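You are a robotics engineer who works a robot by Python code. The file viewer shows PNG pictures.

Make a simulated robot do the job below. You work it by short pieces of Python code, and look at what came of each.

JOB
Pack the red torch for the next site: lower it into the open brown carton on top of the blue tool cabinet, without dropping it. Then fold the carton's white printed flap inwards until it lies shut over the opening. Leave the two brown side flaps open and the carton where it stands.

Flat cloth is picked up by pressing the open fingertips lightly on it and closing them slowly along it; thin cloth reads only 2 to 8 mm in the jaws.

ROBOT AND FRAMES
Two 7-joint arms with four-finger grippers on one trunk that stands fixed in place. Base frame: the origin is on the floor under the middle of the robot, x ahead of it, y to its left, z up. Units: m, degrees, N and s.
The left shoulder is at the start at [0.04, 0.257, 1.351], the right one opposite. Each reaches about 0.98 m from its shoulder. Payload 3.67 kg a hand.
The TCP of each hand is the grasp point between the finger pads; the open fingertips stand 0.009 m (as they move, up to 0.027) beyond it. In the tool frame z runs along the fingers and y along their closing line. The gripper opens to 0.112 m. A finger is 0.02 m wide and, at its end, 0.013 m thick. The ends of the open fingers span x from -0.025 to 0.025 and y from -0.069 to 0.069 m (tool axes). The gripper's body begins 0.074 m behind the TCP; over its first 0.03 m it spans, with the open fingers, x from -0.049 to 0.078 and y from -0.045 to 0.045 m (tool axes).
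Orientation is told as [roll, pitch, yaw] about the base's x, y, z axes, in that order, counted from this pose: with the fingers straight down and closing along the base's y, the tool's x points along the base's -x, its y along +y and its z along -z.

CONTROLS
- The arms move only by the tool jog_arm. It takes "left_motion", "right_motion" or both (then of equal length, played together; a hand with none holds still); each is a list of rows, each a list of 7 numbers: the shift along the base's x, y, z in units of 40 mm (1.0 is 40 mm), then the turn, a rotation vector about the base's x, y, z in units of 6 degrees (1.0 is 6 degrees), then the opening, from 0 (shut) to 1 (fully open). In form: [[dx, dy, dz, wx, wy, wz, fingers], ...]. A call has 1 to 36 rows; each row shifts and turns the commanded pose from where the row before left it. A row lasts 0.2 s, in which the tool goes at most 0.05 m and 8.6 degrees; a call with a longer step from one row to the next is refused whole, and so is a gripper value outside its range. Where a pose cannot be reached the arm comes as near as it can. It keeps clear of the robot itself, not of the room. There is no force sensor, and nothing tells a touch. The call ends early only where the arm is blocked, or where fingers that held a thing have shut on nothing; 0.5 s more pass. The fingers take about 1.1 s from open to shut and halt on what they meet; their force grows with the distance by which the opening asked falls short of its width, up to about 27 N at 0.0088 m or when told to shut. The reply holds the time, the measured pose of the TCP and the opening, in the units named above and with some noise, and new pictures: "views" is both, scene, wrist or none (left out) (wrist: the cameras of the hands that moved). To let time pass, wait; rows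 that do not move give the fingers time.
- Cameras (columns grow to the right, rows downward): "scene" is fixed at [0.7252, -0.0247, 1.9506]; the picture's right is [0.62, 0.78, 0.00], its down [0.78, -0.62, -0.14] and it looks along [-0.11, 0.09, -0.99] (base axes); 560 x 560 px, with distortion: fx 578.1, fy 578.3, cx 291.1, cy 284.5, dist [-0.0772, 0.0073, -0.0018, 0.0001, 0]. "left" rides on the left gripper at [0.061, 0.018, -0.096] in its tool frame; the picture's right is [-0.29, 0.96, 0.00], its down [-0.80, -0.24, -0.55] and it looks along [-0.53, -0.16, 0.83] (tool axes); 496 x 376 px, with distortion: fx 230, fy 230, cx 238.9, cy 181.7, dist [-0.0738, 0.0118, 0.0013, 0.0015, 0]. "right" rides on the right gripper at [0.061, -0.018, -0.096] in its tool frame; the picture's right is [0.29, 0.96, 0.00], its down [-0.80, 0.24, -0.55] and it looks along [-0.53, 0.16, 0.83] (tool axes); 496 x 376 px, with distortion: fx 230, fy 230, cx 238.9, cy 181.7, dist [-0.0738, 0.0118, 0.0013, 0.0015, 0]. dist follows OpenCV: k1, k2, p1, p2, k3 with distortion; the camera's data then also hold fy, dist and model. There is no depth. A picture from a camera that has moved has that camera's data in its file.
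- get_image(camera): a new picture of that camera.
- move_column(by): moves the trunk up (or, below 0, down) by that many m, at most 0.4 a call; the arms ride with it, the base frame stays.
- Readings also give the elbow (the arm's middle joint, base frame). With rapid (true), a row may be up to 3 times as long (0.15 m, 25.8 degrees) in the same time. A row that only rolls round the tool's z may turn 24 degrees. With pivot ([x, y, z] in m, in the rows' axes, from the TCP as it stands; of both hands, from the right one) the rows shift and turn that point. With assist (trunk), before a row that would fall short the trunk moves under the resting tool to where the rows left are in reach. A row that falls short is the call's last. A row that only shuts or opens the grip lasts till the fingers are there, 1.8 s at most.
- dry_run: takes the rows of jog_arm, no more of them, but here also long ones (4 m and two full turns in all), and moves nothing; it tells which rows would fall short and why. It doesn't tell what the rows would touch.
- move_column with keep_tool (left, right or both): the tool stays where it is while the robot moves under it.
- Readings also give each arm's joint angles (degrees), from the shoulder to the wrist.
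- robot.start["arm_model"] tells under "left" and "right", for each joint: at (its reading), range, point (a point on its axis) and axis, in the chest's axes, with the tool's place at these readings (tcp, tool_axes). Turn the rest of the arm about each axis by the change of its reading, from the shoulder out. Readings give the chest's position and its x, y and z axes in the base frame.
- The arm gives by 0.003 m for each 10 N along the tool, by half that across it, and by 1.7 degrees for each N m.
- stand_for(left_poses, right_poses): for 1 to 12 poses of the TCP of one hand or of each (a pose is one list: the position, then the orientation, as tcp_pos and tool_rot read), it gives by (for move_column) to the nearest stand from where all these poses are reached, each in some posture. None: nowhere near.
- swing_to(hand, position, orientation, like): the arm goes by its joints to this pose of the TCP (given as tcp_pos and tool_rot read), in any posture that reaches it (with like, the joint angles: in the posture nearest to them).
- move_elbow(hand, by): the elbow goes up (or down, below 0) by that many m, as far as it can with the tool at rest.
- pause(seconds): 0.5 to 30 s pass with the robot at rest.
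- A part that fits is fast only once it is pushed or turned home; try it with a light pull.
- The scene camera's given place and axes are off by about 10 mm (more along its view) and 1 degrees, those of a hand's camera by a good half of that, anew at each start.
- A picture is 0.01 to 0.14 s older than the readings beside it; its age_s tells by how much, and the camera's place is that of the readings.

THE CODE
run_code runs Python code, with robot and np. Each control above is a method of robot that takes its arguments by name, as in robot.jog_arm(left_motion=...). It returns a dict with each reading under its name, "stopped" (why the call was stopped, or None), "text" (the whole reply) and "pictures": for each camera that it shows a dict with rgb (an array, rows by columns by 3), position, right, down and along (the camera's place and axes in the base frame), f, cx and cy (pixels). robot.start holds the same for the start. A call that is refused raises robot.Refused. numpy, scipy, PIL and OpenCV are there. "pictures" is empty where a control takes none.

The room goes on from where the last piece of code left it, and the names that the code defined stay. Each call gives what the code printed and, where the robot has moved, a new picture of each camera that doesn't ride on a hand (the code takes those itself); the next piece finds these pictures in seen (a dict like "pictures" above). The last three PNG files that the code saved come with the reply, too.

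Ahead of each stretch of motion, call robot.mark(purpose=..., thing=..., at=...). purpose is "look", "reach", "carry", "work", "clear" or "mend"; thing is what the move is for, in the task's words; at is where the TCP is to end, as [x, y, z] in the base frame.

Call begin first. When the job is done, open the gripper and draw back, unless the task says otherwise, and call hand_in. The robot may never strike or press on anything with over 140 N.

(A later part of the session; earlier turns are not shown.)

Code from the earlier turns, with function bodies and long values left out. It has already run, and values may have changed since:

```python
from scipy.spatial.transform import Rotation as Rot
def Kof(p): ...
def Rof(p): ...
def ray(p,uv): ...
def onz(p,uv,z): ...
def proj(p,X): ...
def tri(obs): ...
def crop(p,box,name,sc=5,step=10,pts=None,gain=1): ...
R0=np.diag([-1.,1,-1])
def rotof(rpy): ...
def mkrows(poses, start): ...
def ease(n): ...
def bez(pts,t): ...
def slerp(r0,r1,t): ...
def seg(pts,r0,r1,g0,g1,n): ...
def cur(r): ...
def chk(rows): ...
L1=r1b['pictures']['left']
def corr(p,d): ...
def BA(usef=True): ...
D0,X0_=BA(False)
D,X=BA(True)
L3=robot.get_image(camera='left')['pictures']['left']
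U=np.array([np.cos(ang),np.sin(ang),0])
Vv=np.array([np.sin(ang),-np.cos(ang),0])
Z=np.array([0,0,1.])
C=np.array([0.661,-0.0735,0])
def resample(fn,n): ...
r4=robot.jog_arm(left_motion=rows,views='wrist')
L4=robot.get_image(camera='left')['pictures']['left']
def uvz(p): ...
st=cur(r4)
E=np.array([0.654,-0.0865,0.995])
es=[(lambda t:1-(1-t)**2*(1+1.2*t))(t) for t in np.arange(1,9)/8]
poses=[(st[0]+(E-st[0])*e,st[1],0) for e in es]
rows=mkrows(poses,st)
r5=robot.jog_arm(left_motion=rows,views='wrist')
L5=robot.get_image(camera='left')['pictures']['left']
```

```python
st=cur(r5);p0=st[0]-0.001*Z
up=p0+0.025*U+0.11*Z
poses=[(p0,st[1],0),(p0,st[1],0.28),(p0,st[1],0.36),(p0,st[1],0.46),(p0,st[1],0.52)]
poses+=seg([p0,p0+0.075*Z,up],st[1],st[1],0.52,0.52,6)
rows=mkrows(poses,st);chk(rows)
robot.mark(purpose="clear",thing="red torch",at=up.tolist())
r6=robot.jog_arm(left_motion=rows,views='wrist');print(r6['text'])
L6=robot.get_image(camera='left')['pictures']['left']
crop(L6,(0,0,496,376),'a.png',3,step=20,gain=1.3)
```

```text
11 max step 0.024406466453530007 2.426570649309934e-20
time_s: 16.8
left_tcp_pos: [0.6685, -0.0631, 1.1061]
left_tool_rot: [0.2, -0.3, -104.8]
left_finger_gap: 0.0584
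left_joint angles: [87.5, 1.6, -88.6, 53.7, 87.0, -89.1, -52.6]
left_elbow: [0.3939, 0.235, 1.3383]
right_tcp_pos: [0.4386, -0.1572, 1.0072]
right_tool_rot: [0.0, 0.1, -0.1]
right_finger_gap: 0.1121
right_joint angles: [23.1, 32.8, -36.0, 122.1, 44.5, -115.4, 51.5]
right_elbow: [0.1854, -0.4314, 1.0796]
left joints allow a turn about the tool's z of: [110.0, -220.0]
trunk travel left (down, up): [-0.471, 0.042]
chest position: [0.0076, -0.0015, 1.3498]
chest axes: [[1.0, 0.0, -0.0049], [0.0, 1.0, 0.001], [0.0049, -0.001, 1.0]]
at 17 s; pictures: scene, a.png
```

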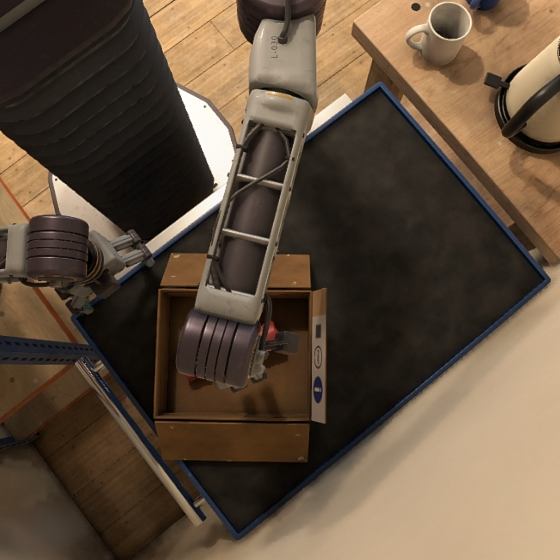

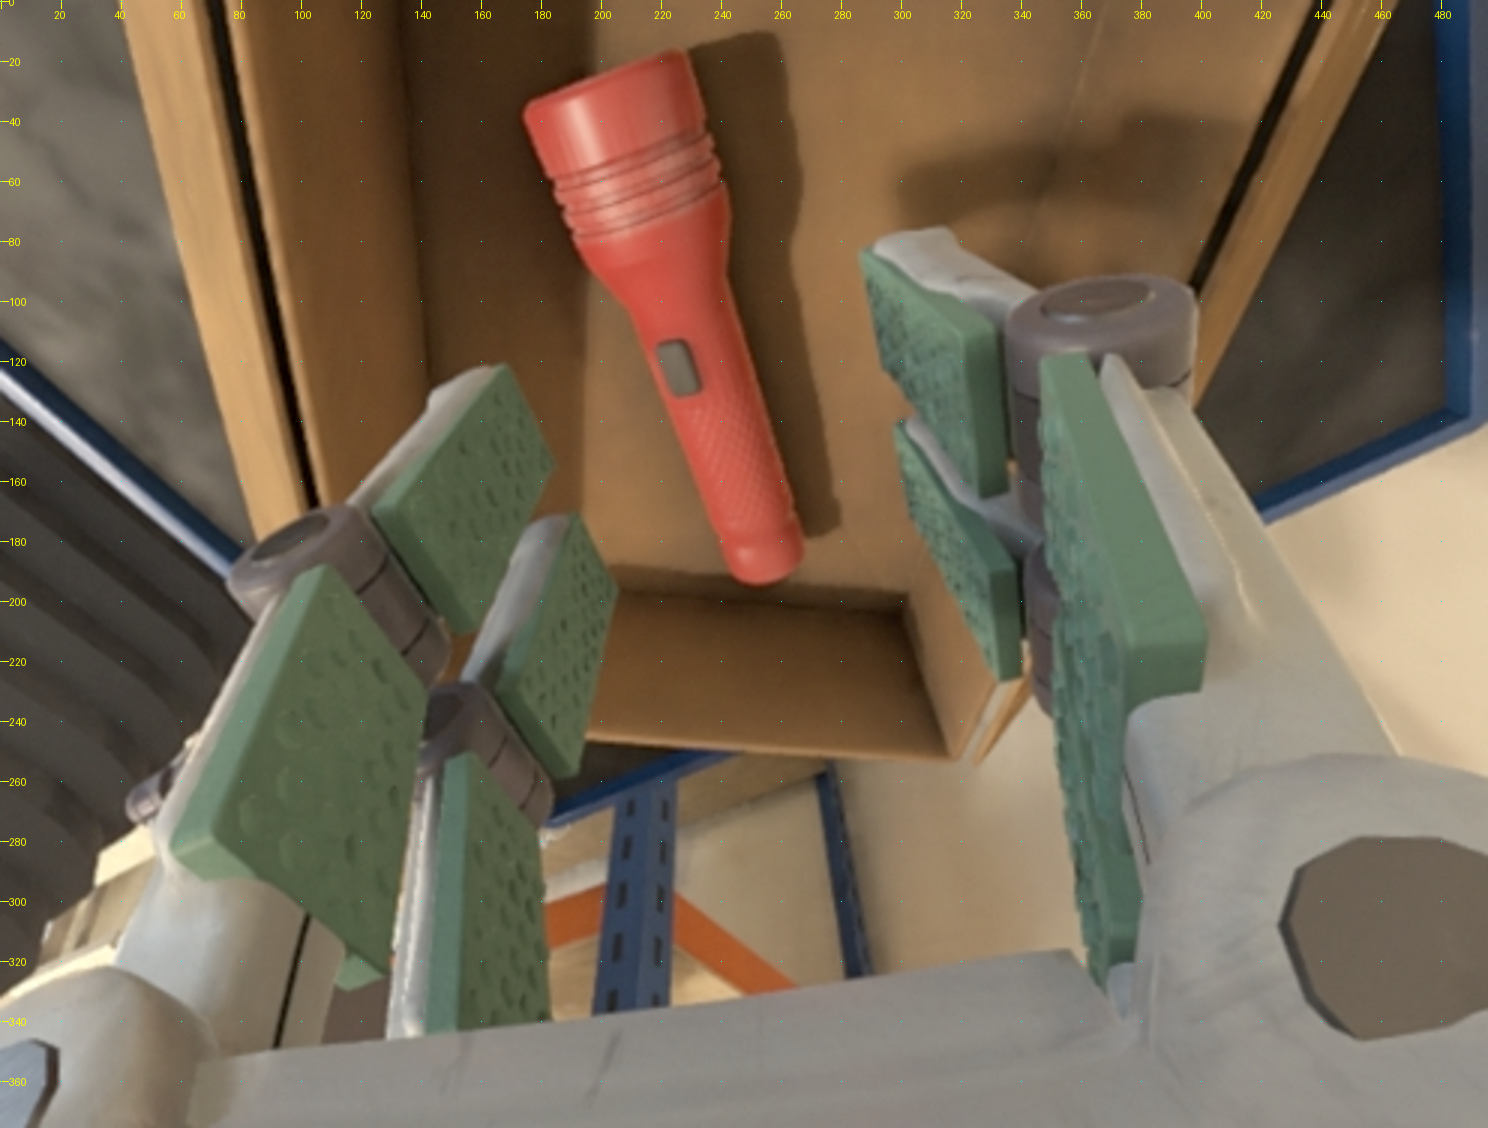

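```python
def W(u,v,z):return C+u*U+v*Vv+z*Z
RP=rotof([0,0,-129.2]);st=cur(r6);p0=st[0]
pts=[p0,W(0.05,0,1.17),W(0.205,0,1.20),W(0.19,0,1.104)]
poses=[]
for t in resample(lambda t:bez(pts,t),11):
    poses.append((bez(pts,t),slerp(st[1],RP,min(1,t/0.8)),0.52))
for p,r,g in poses:print(uvz(p))
rows=mkrows(poses,st);chk(rows)
def tilt(a):return Rot.from_rotvec(np.cross(Z,-U)*np.radians(a))*RP
print(tilt(20).apply([0,0,1])@U)
rows2=mkrows(poses+[(W(.145,0,1.105),RP,.52),(W(.10,0,1.07),tilt(22),.52)],st)
print(robot.dry_run(left_motion=rows2)['text'])
```

```text
[ 2.0700e-02 -6.0000e-04  1.1172e+00]
[ 3.38e-02 -5.00e-04  1.13e+00]
[ 5.1900e-02 -4.0000e-04  1.1427e+00]
[ 7.4200e-02 -2.0000e-04  1.1536e+00]
[ 9.9400e-02 -2.0000e-04  1.1615e+00]
[ 1.2600e-01 -1.0000e-04  1.1653e+00]
[ 0.1523 -0.      1.1633]
[ 0.1748 -0.      1.1531]
[ 0.1878 -0.      1.1355]
[ 0.191  -0.      1.1175]
[0.19  0.    1.104]
11 max step 0.026935127701751875 3.706308462071582
-0.3420201433256687
left hand would fall short: row 8, 9, 10, 11 (row 8: the arm is stretched; short by 0.007 m and 1.0 degrees; another posture of the arm reaches the last pose; with assist the robot looks for a place from which the rows are in reach)
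at 17 s; pictures: scene
```

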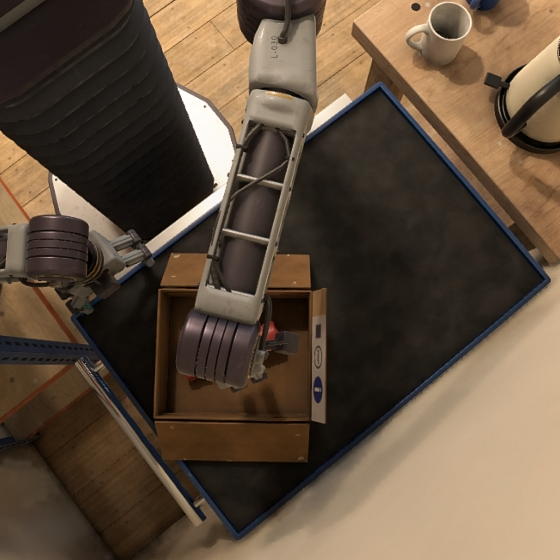

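```python
for vp in(-0.01,-0.018,-0.025):
    pts=[p0,W(0.05,vp*.3,1.165),W(0.20,vp,1.19),W(0.186,vp,1.104)]
    poses=[(bez(pts,t),slerp(st[1],RP,min(1,t/0.8)),0.52) for t in resample(lambda t:bez(pts,t),11)]
    rows=mkrows(poses,st);chk(rows)
    rows2=mkrows(poses+[(W(.145,vp,1.105),RP,.52),(W(.10,vp,1.07),tilt(22),.52)],st)
    print(vp,robot.dry_run(left_motion=rows2)['text'])
for p,r,g in poses:print(uvz(p))
```

```text
11 max step 0.025657327901899882 3.6178491448561862
-0.01 every row is in reach
11 max step 0.025715420291337616 3.614707172849416
-0.018 every row is in reach
11 max step 0.025794818760424425 3.6105951092276607
-0.025 every row is in reach
[ 0.0207 -0.0021  1.1163]
[ 0.0336 -0.004   1.1281]
[ 0.0513 -0.0065  1.1395]
[ 0.0728 -0.0094  1.1492]
[ 0.0969 -0.0126  1.1562]
[ 0.1222 -0.0159  1.1596]
[ 0.1472 -0.0191  1.158 ]
[ 0.1691 -0.022   1.1496]
[ 0.1829 -0.024   1.134 ]
[ 0.1869 -0.0249  1.1169]
[ 0.186 -0.025  1.104]
at 17 s; pictures: scene
```

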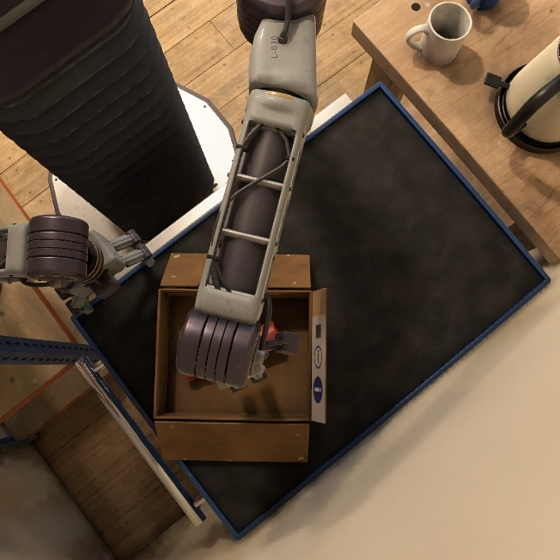

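```python
robot.mark(purpose="reach",thing="carton's white printed flap",at=pts[-1].tolist())
r7=robot.jog_arm(left_motion=rows,views='wrist');print(r7['text'])
L7=robot.get_image(camera='left')['pictures']['left']
l=corr(L7,D['left'])
crop(L7,(0,0,496,376),'a.png',3,step=20,gain=1.4,pts=proj(l,[X[k] for k in X if k[0]=='W' or k.startswith('flap')]))
```

```text
time_s: 20.0
left_tcp_pos: [0.7597, 0.0837, 1.104]
left_tool_rot: [-0.1, 0.1, -129.0]
left_finger_gap: 0.0584
left_joint angles: [87.7, 5.3, -88.3, 35.5, 87.2, -88.8, -98.7]
left_elbow: [0.3921, 0.2568, 1.3378]
right_tcp_pos: [0.4386, -0.1569, 1.0073]
right_tool_rot: [0.0, 0.1, -0.1]
right_finger_gap: 0.1121
right_joint angles: [23.0, 32.9, -36.0, 122.1, 44.4, -115.4, 51.5]
right_elbow: [0.1844, -0.4283, 1.0783]
left joints allow a turn about the tool's z of: [70.0, -270.0]
trunk travel left (down, up): [-0.471, 0.042]
chest position: [0.0058, -0.0005, 1.3508]
chest axes: [[1.0, 0.0, -0.0051], [0.0, 1.0, 0.0007], [0.0051, -0.0007, 1.0]]
at 20 s; pictures: scene, a.png
```

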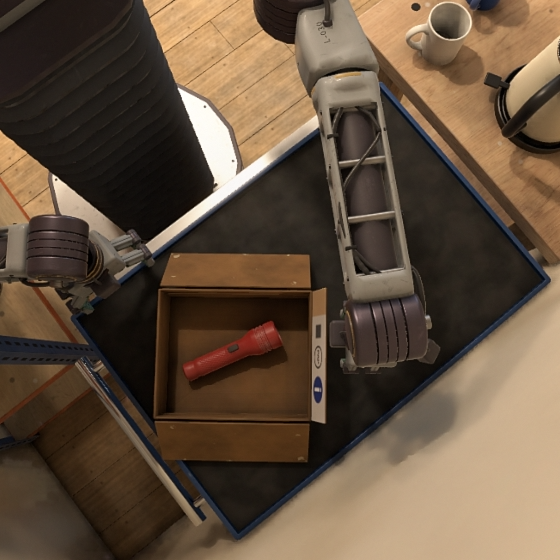

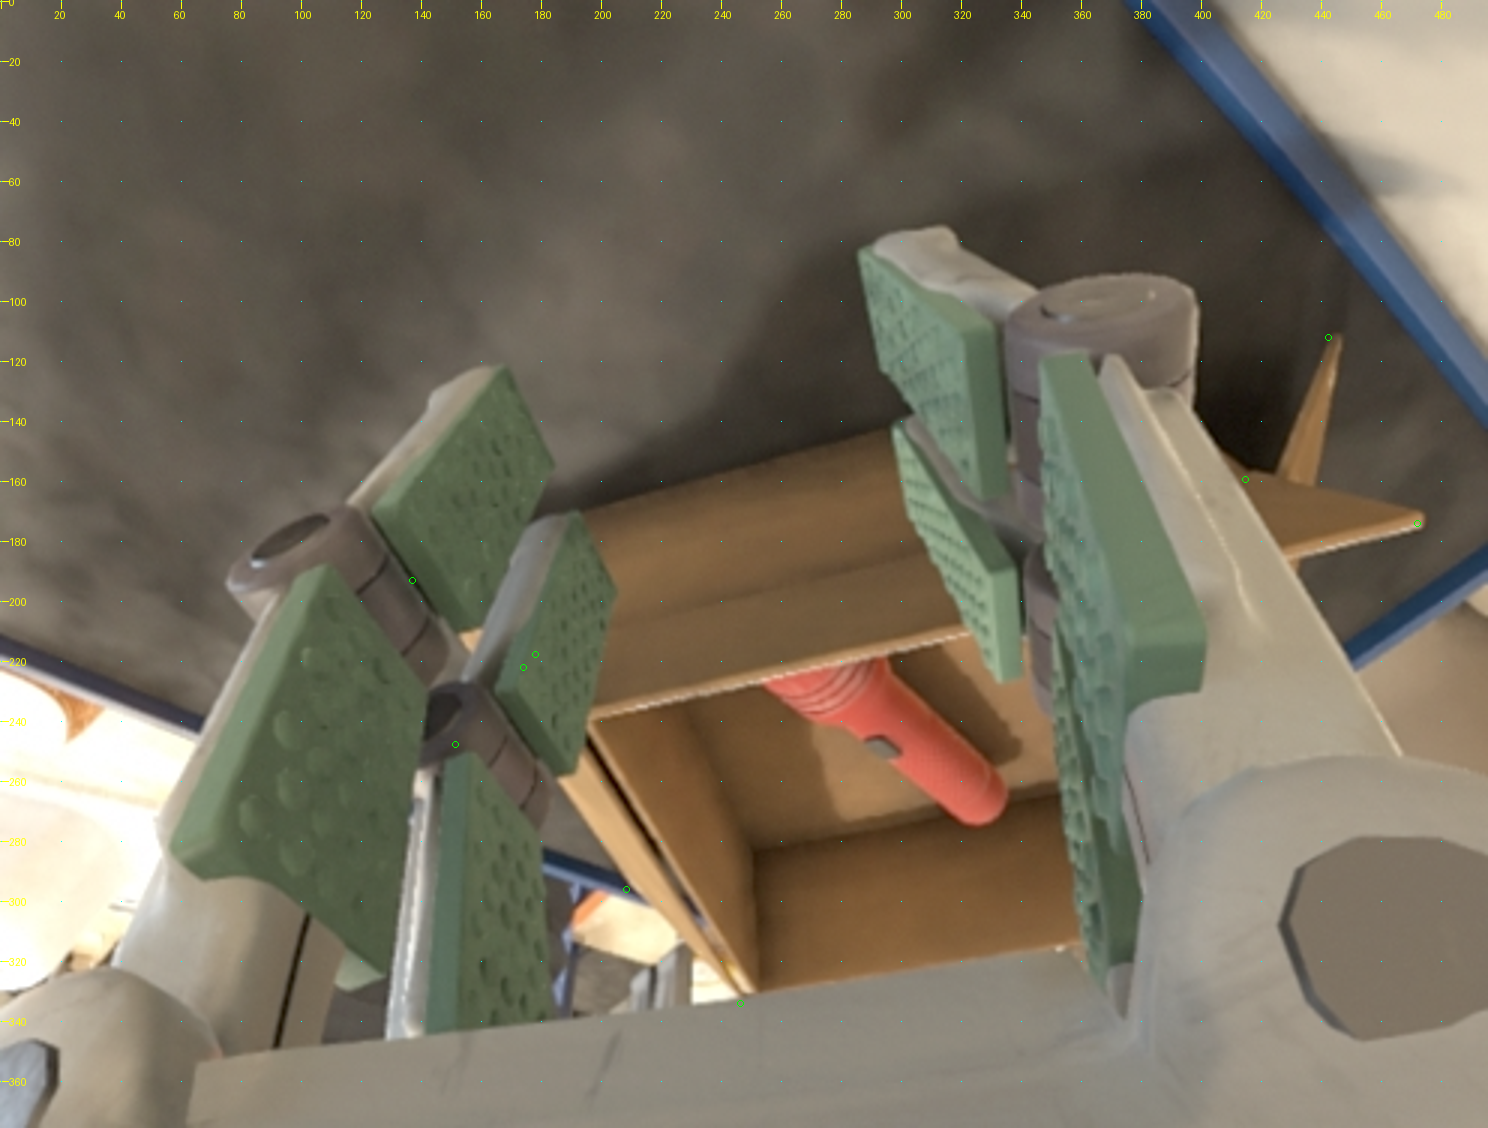

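```python
vp=-0.025;HU,HZ=0.121,1.041
Etool=np.array([-0.025,0,0.0255])
def foldpose(th,r=0.039,t=0.003):
    a=np.radians(th);e=W(HU+r*np.sin(a)+t*np.cos(a),vp,HZ+r*np.cos(a)-t*np.sin(a))
    R_=tilt(float(np.interp(-th,[0,90,130],[0,20,30])))
    return e-R_.as_matrix()@R0@Etool,R_,0.52
st=cur(r7);f0=foldpose(0)
poses=[(st[0]+(f0[0]-st[0])*e,slerp(st[1],RP,e),.52) for e in(.18,.4,.6,.75,.88,1)]
poses+=[foldpose(th) for th in np.linspace(0,-90,15)[1:]]
rows=mkrows(poses,st);chk(rows);print(robot.dry_run(left_motion=rows)['text'],uvz(poses[-1][0]))
robot.mark(purpose="work",thing="carton's white printed flap",at=poses[-1][0].tolist())
r8=robot.jog_arm(left_motion=rows,views='wrist');print(r8['text'])
def edge(r):p,R_=cur(r);return uvz(p+R_.as_matrix()@R0@Etool)
print(edge(r8))
L8=robot.get_image(camera='left')['pictures']['left'];S8=robot.get_image(camera='scene')['pictures']['scene']
def flapc(th,v,Lf=0.052):a=np.radians(th);return W(HU+Lf*np.sin(a),v,HZ+Lf*np.cos(a))
l=corr(L8,D['left'])
crop(L8,(0,0,496,376),'a.png',3,step=20,gain=1.4,pts=proj(l,[flapc(th,v) for th in(-70,-80,-90,-100) for v in(-.097,.099)]+[W(HU,v,HZ) for v in(-.097,.099)]))
```

```text
20 max step 0.007765769791855879 1.4285714285714333
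every row is in reach [ 0.0968 -0.025   1.0765]
time_s: 24.9
left_tcp_pos: [0.7024, 0.0187, 1.076]
left_tool_rot: [0.0, 20.0, -129.5]
left_finger_gap: 0.0584
left_joint angles: [89.2, 6.4, -98.3, 61.1, 73.9, -87.7, -73.1]
left_elbow: [0.3935, 0.2633, 1.3409]
right_tcp_pos: [0.4385, -0.1572, 1.0073]
right_tool_rot: [0.0, 0.1, -0.1]
right_finger_gap: 0.1121
right_joint angles: [23.1, 32.8, -36.0, 122.2, 44.6, -115.5, 51.5]
right_elbow: [0.1834, -0.4281, 1.0812]
left joints allow a turn about the tool's z of: [90.0, -250.0]
trunk travel left (down, up): [-0.471, 0.042]
chest position: [0.0069, -0.0012, 1.3491]
chest axes: [[1.0, 0.0, -0.0048], [0.0, 1.0, 0.001], [0.0048, -0.001, 1.0]]
[ 0.0828 -0.0263  1.0435]
at 25 s; pictures: scene, a.png
```

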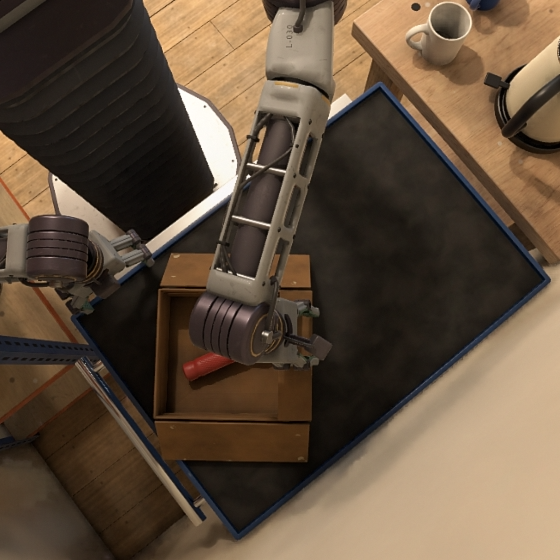

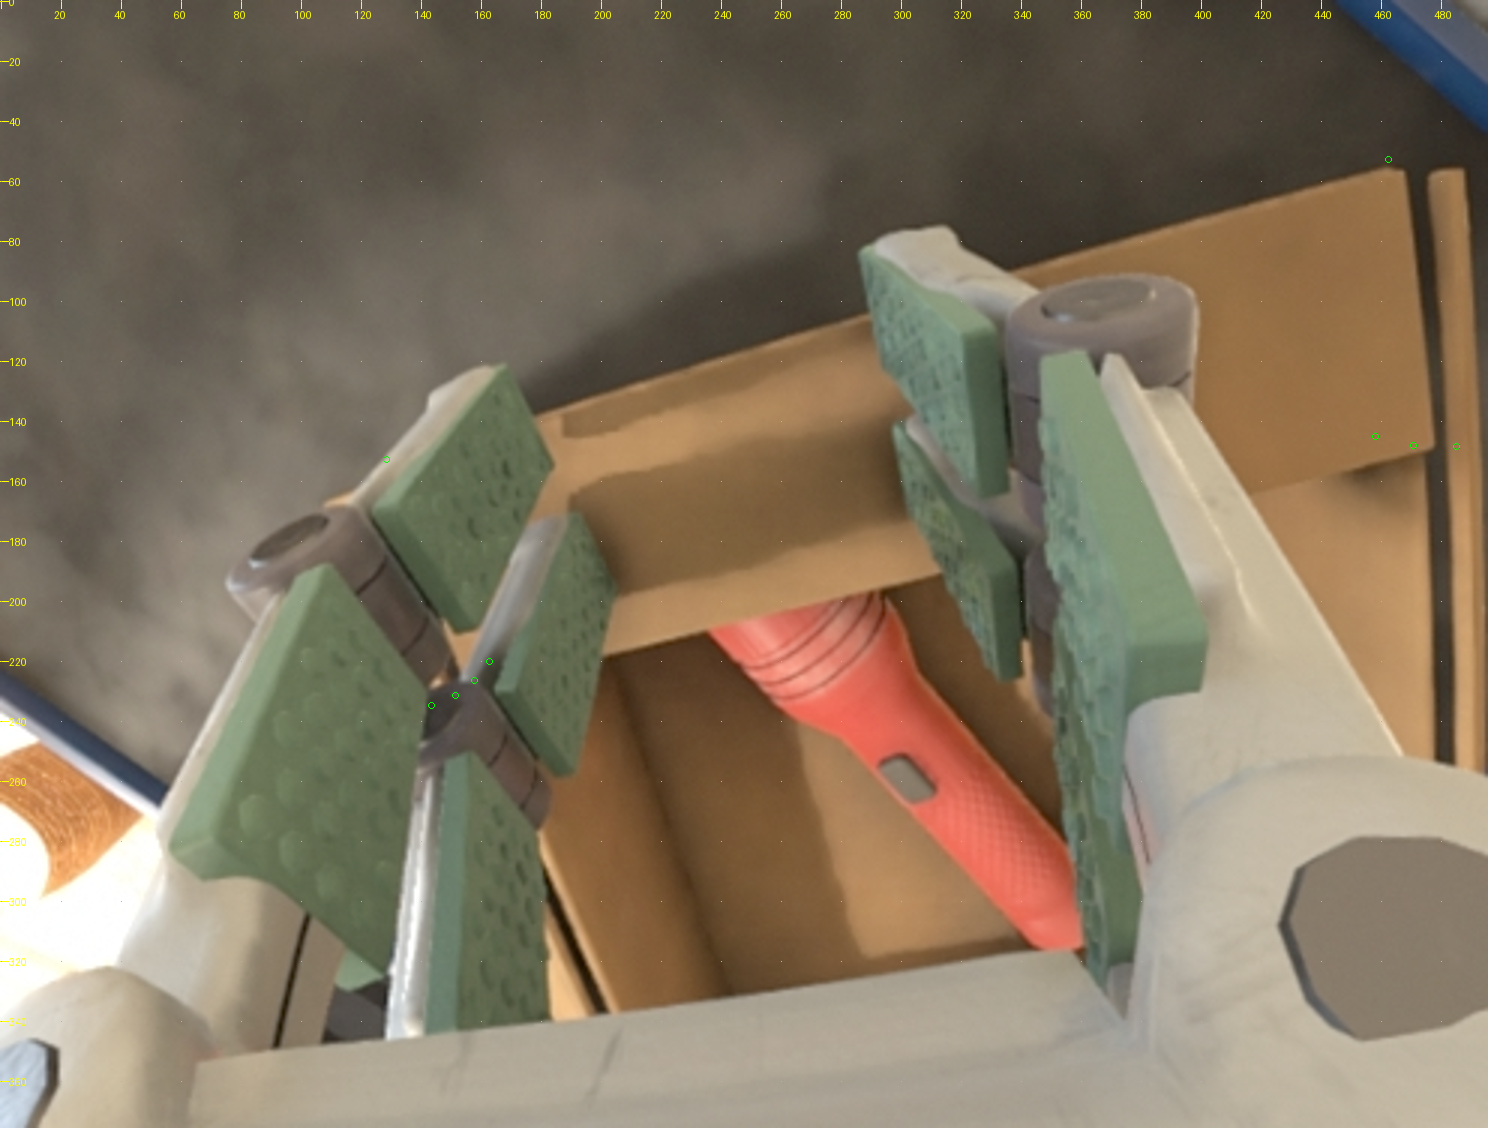

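```python
crop(L8,(400,40,496,200),'a.png',8,step=10)
crop(S8,(260,370,330,440),'b.png',12,gain=1.5)
```

```text
at 25 s; pictures: a.png, b.png
```

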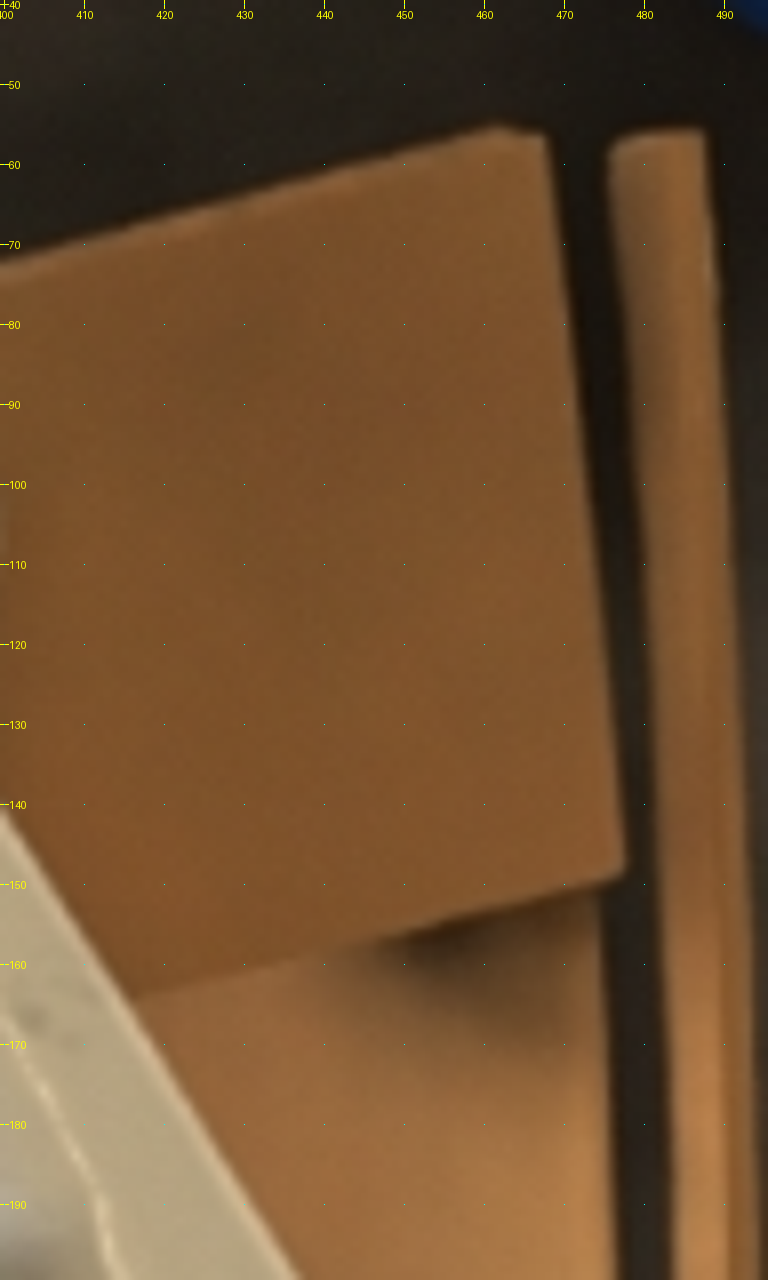

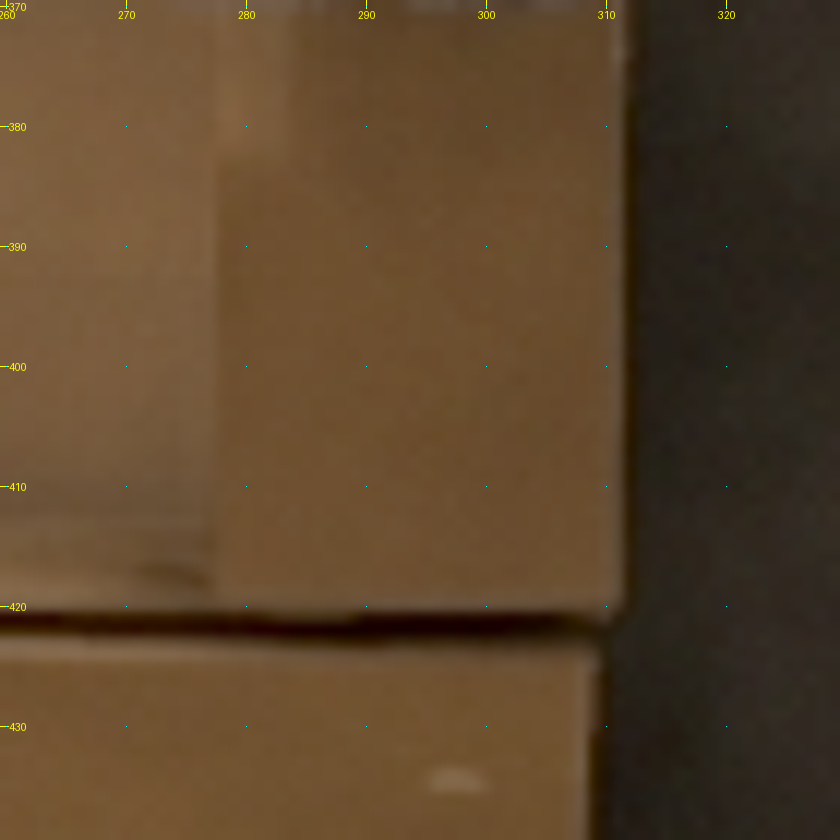

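```python
st=cur(r8)
rows=mkrows([(st[0]-0.0014*Z,st[1],.52),(st[0]-0.0025*Z,st[1],.52)],st)
robot.mark(purpose="work",thing="carton's white printed flap",at=(st[0]-0.0025*Z).tolist())
r9=robot.jog_arm(left_motion=rows,views='wrist');print(r9['left_tcp_pos'],r9['left_tool_rot'],r9['stopped'],edge(r9))
L9=robot.get_image(camera='left')['pictures']['left']
crop(L9,(400,40,496,200),'a.png',8,step=10)
```

```text
[0.7025, 0.019, 1.0758] [0.1, 20.0, -129.4] None [ 0.0831 -0.0263  1.0433]
at 25 s; pictures: scene, a.png
```

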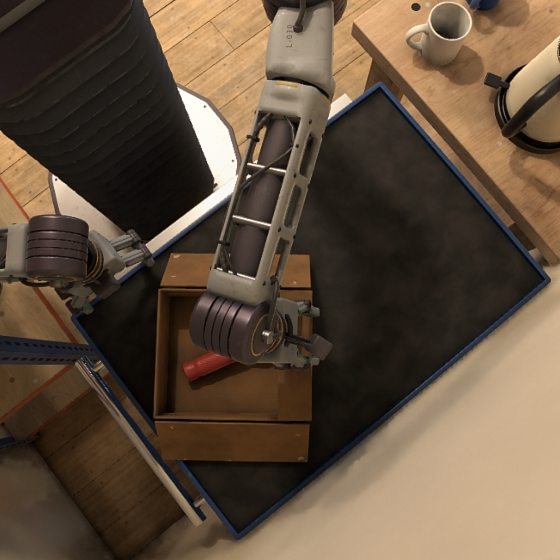

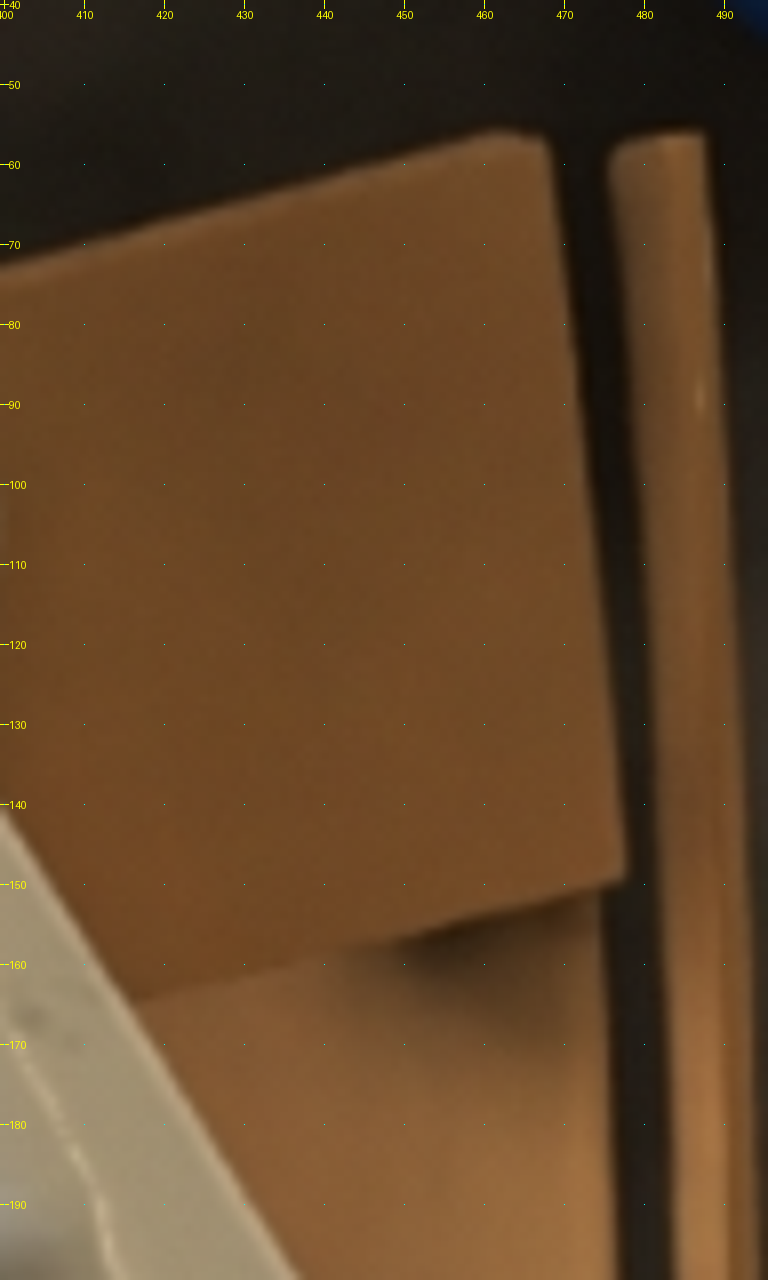

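```python
st=cur(r9);p0=st[0];end=W(0.14,-0.03,1.22)
poses=[]
pts=[p0,p0+0.05*Z,end]
for t in ease(9):
    poses.append((bez(pts,t),slerp(st[1],tilt(8),t),0.52+0.48*max(0,(t-.25)/.75)))
rows=mkrows(poses,st);chk(rows);tx=robot.dry_run(left_motion=rows)['text'];print(tx);assert 'every row' in tx
robot.mark(purpose="clear",thing="carton's white printed flap",at=end.tolist())
r10=robot.jog_arm(left_motion=rows,views='wrist');print(r10['text'])
L10=robot.get_image(camera='left')['pictures']['left'];S10=robot.get_image(camera='scene')['pictures']['scene']
l=corr(L10,D['left'])
crop(L10,(110,40,400,300),'a.png',4,step=20,gain=1.3,pts=proj(l,[flapc(th,v) for th in(-70,-80,-90) for v in(-.097,.099)]+[W(HU,v,HZ) for v in(-.097,.099)]))
crop(S10,(135,240,345,475),'b.png',5,gain=1.3)
```

```text
9 max step 0.02221633562564943 1.6628949507257687
every row is in reach
time_s: 27.7
left_tcp_pos: [0.7279, 0.0536, 1.2181]
left_tool_rot: [-0.3, 8.1, -129.3]
left_finger_gap: 0.112
left_joint angles: [96.9, 8.5, -88.0, 51.0, 85.1, -97.1, -87.3]
left_elbow: [0.3887, 0.2785, 1.3898]
right_tcp_pos: [0.4385, -0.1568, 1.0073]
right_tool_rot: [0.0, 0.1, -0.1]
right_finger_gap: 0.1121
right_joint angles: [23.1, 32.8, -36.0, 122.2, 44.5, -115.5, 51.5]
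right_elbow: [0.1874, -0.4331, 1.0778]
left joints allow a turn about the tool's z of: [80.0, -260.0]
trunk travel left (down, up): [-0.471, 0.042]
chest position: [0.007, -0.0008, 1.3496]
chest axes: [[1.0, 0.0, -0.0049], [0.0, 1.0, 0.0007], [0.0049, -0.0007, 1.0]]
at 28 s; pictures: scene, a.png, b.png
```

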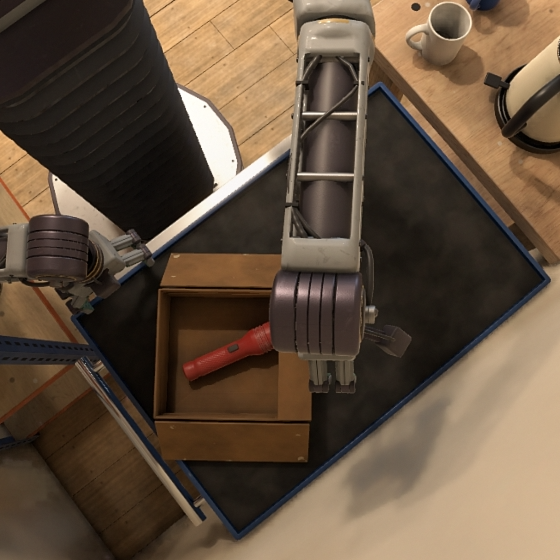

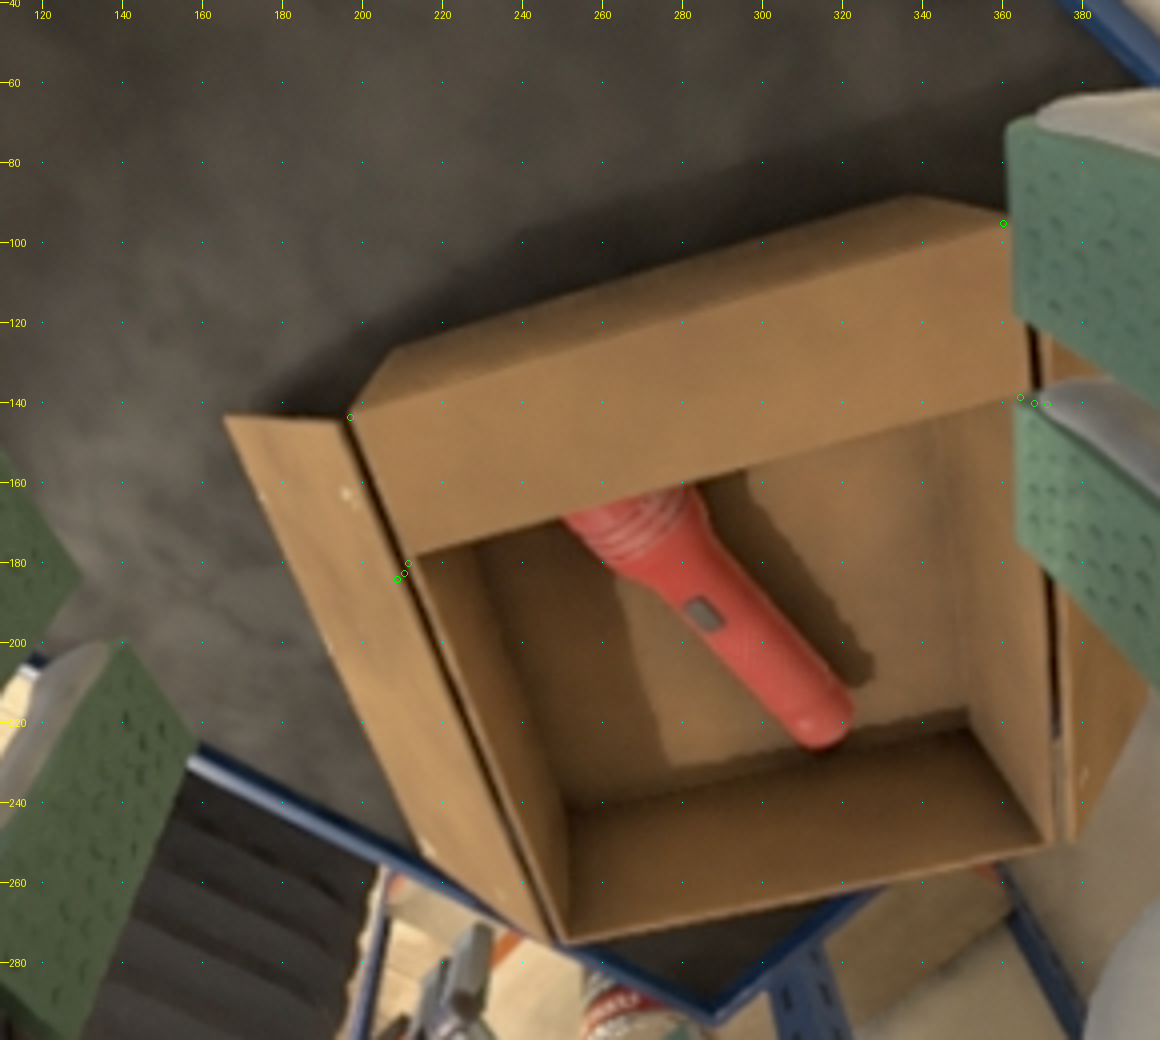

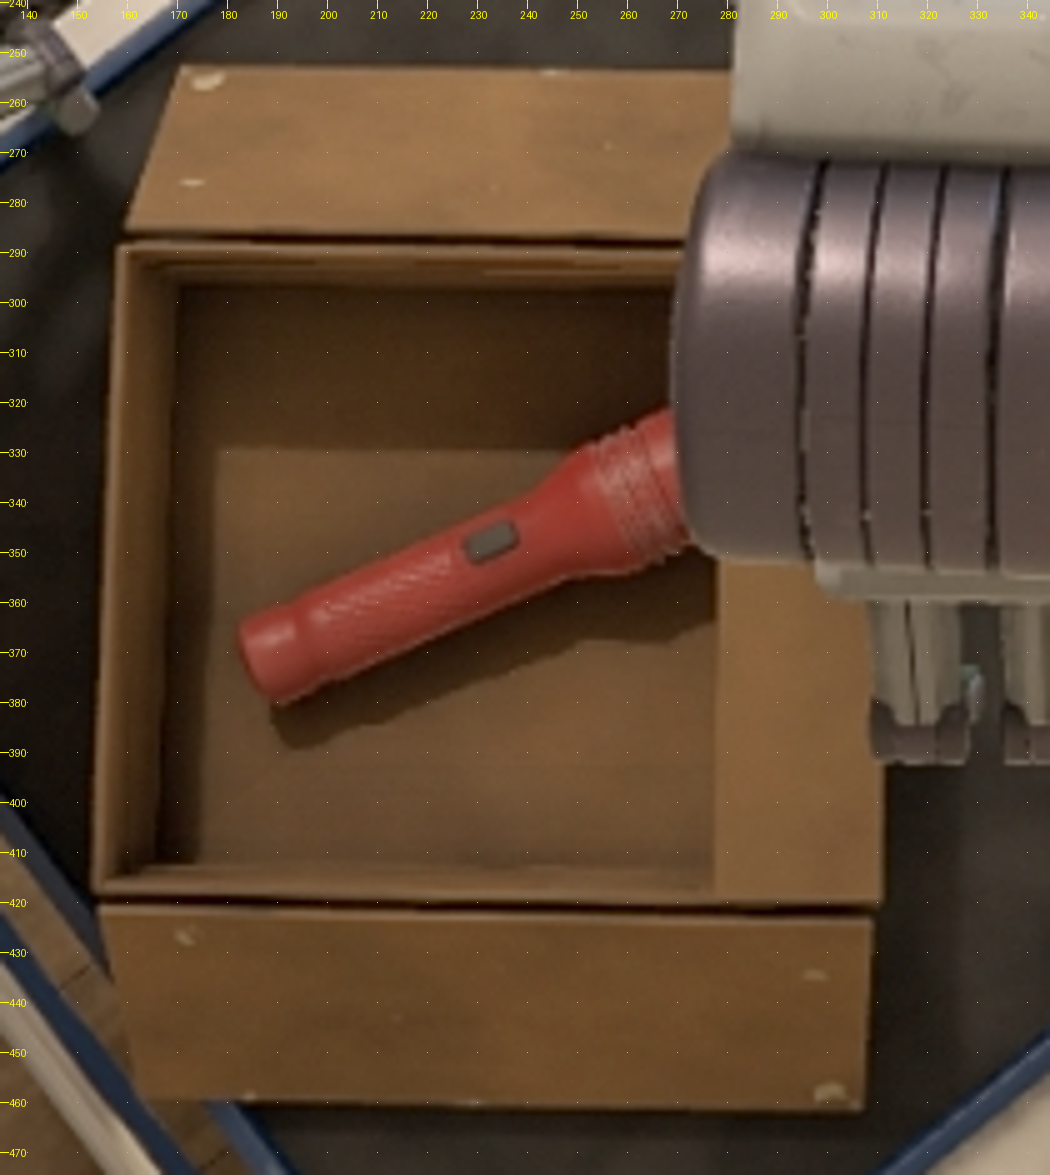

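```python
robot.pause(seconds=2)
L11=robot.get_image(camera='left')['pictures']['left']
crop(L11,(150,70,400,290),'a.png',4,step=20,gain=1.3,pts=proj(corr(L11,D['left']),[flapc(th,v) for th in(-70,-80,-90) for v in(-.097,0,.099)]))
```

```text
at 30 s; pictures: scene, a.png
```

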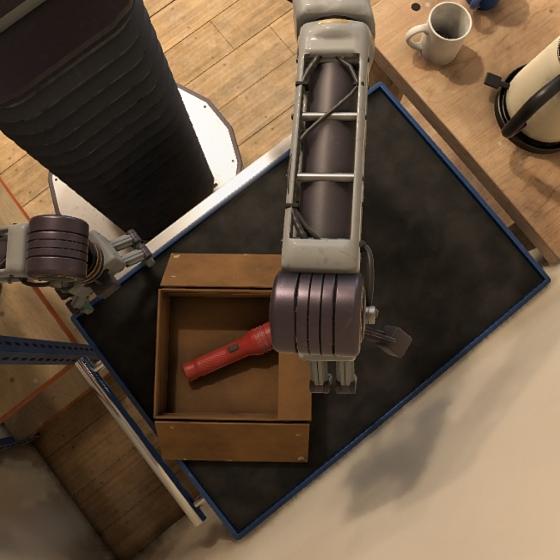

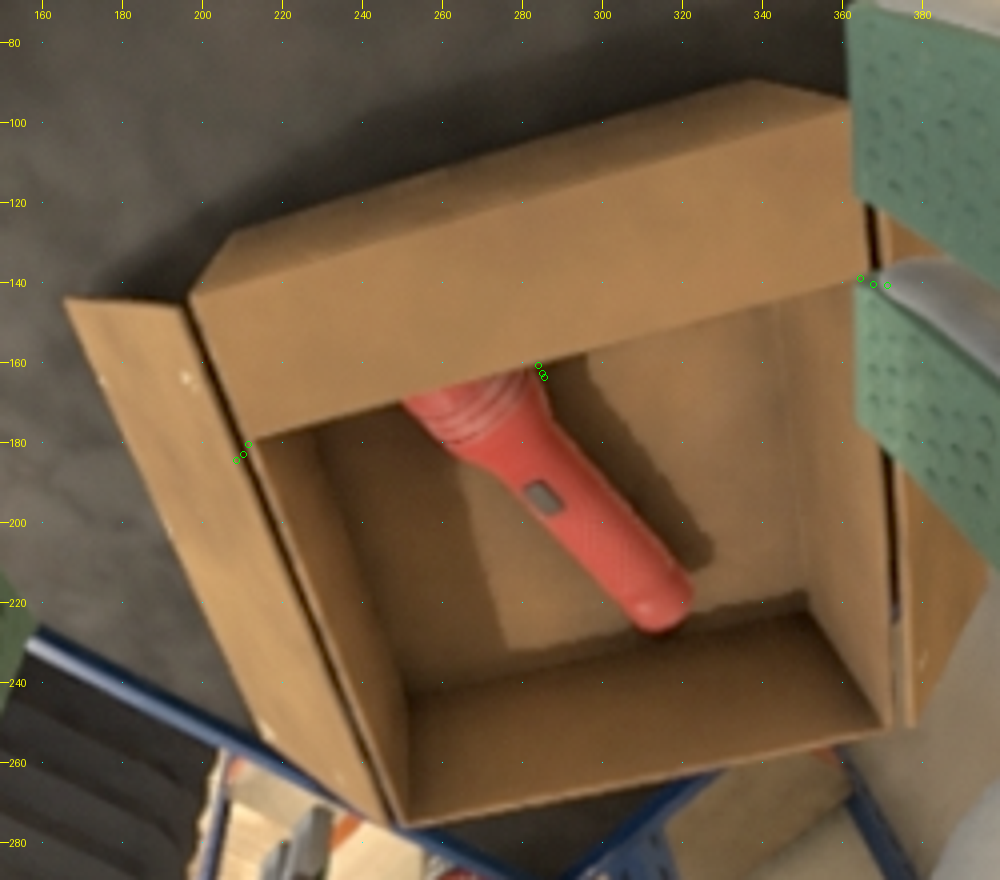

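Request:
hand_in()

```text
Handed in.
```

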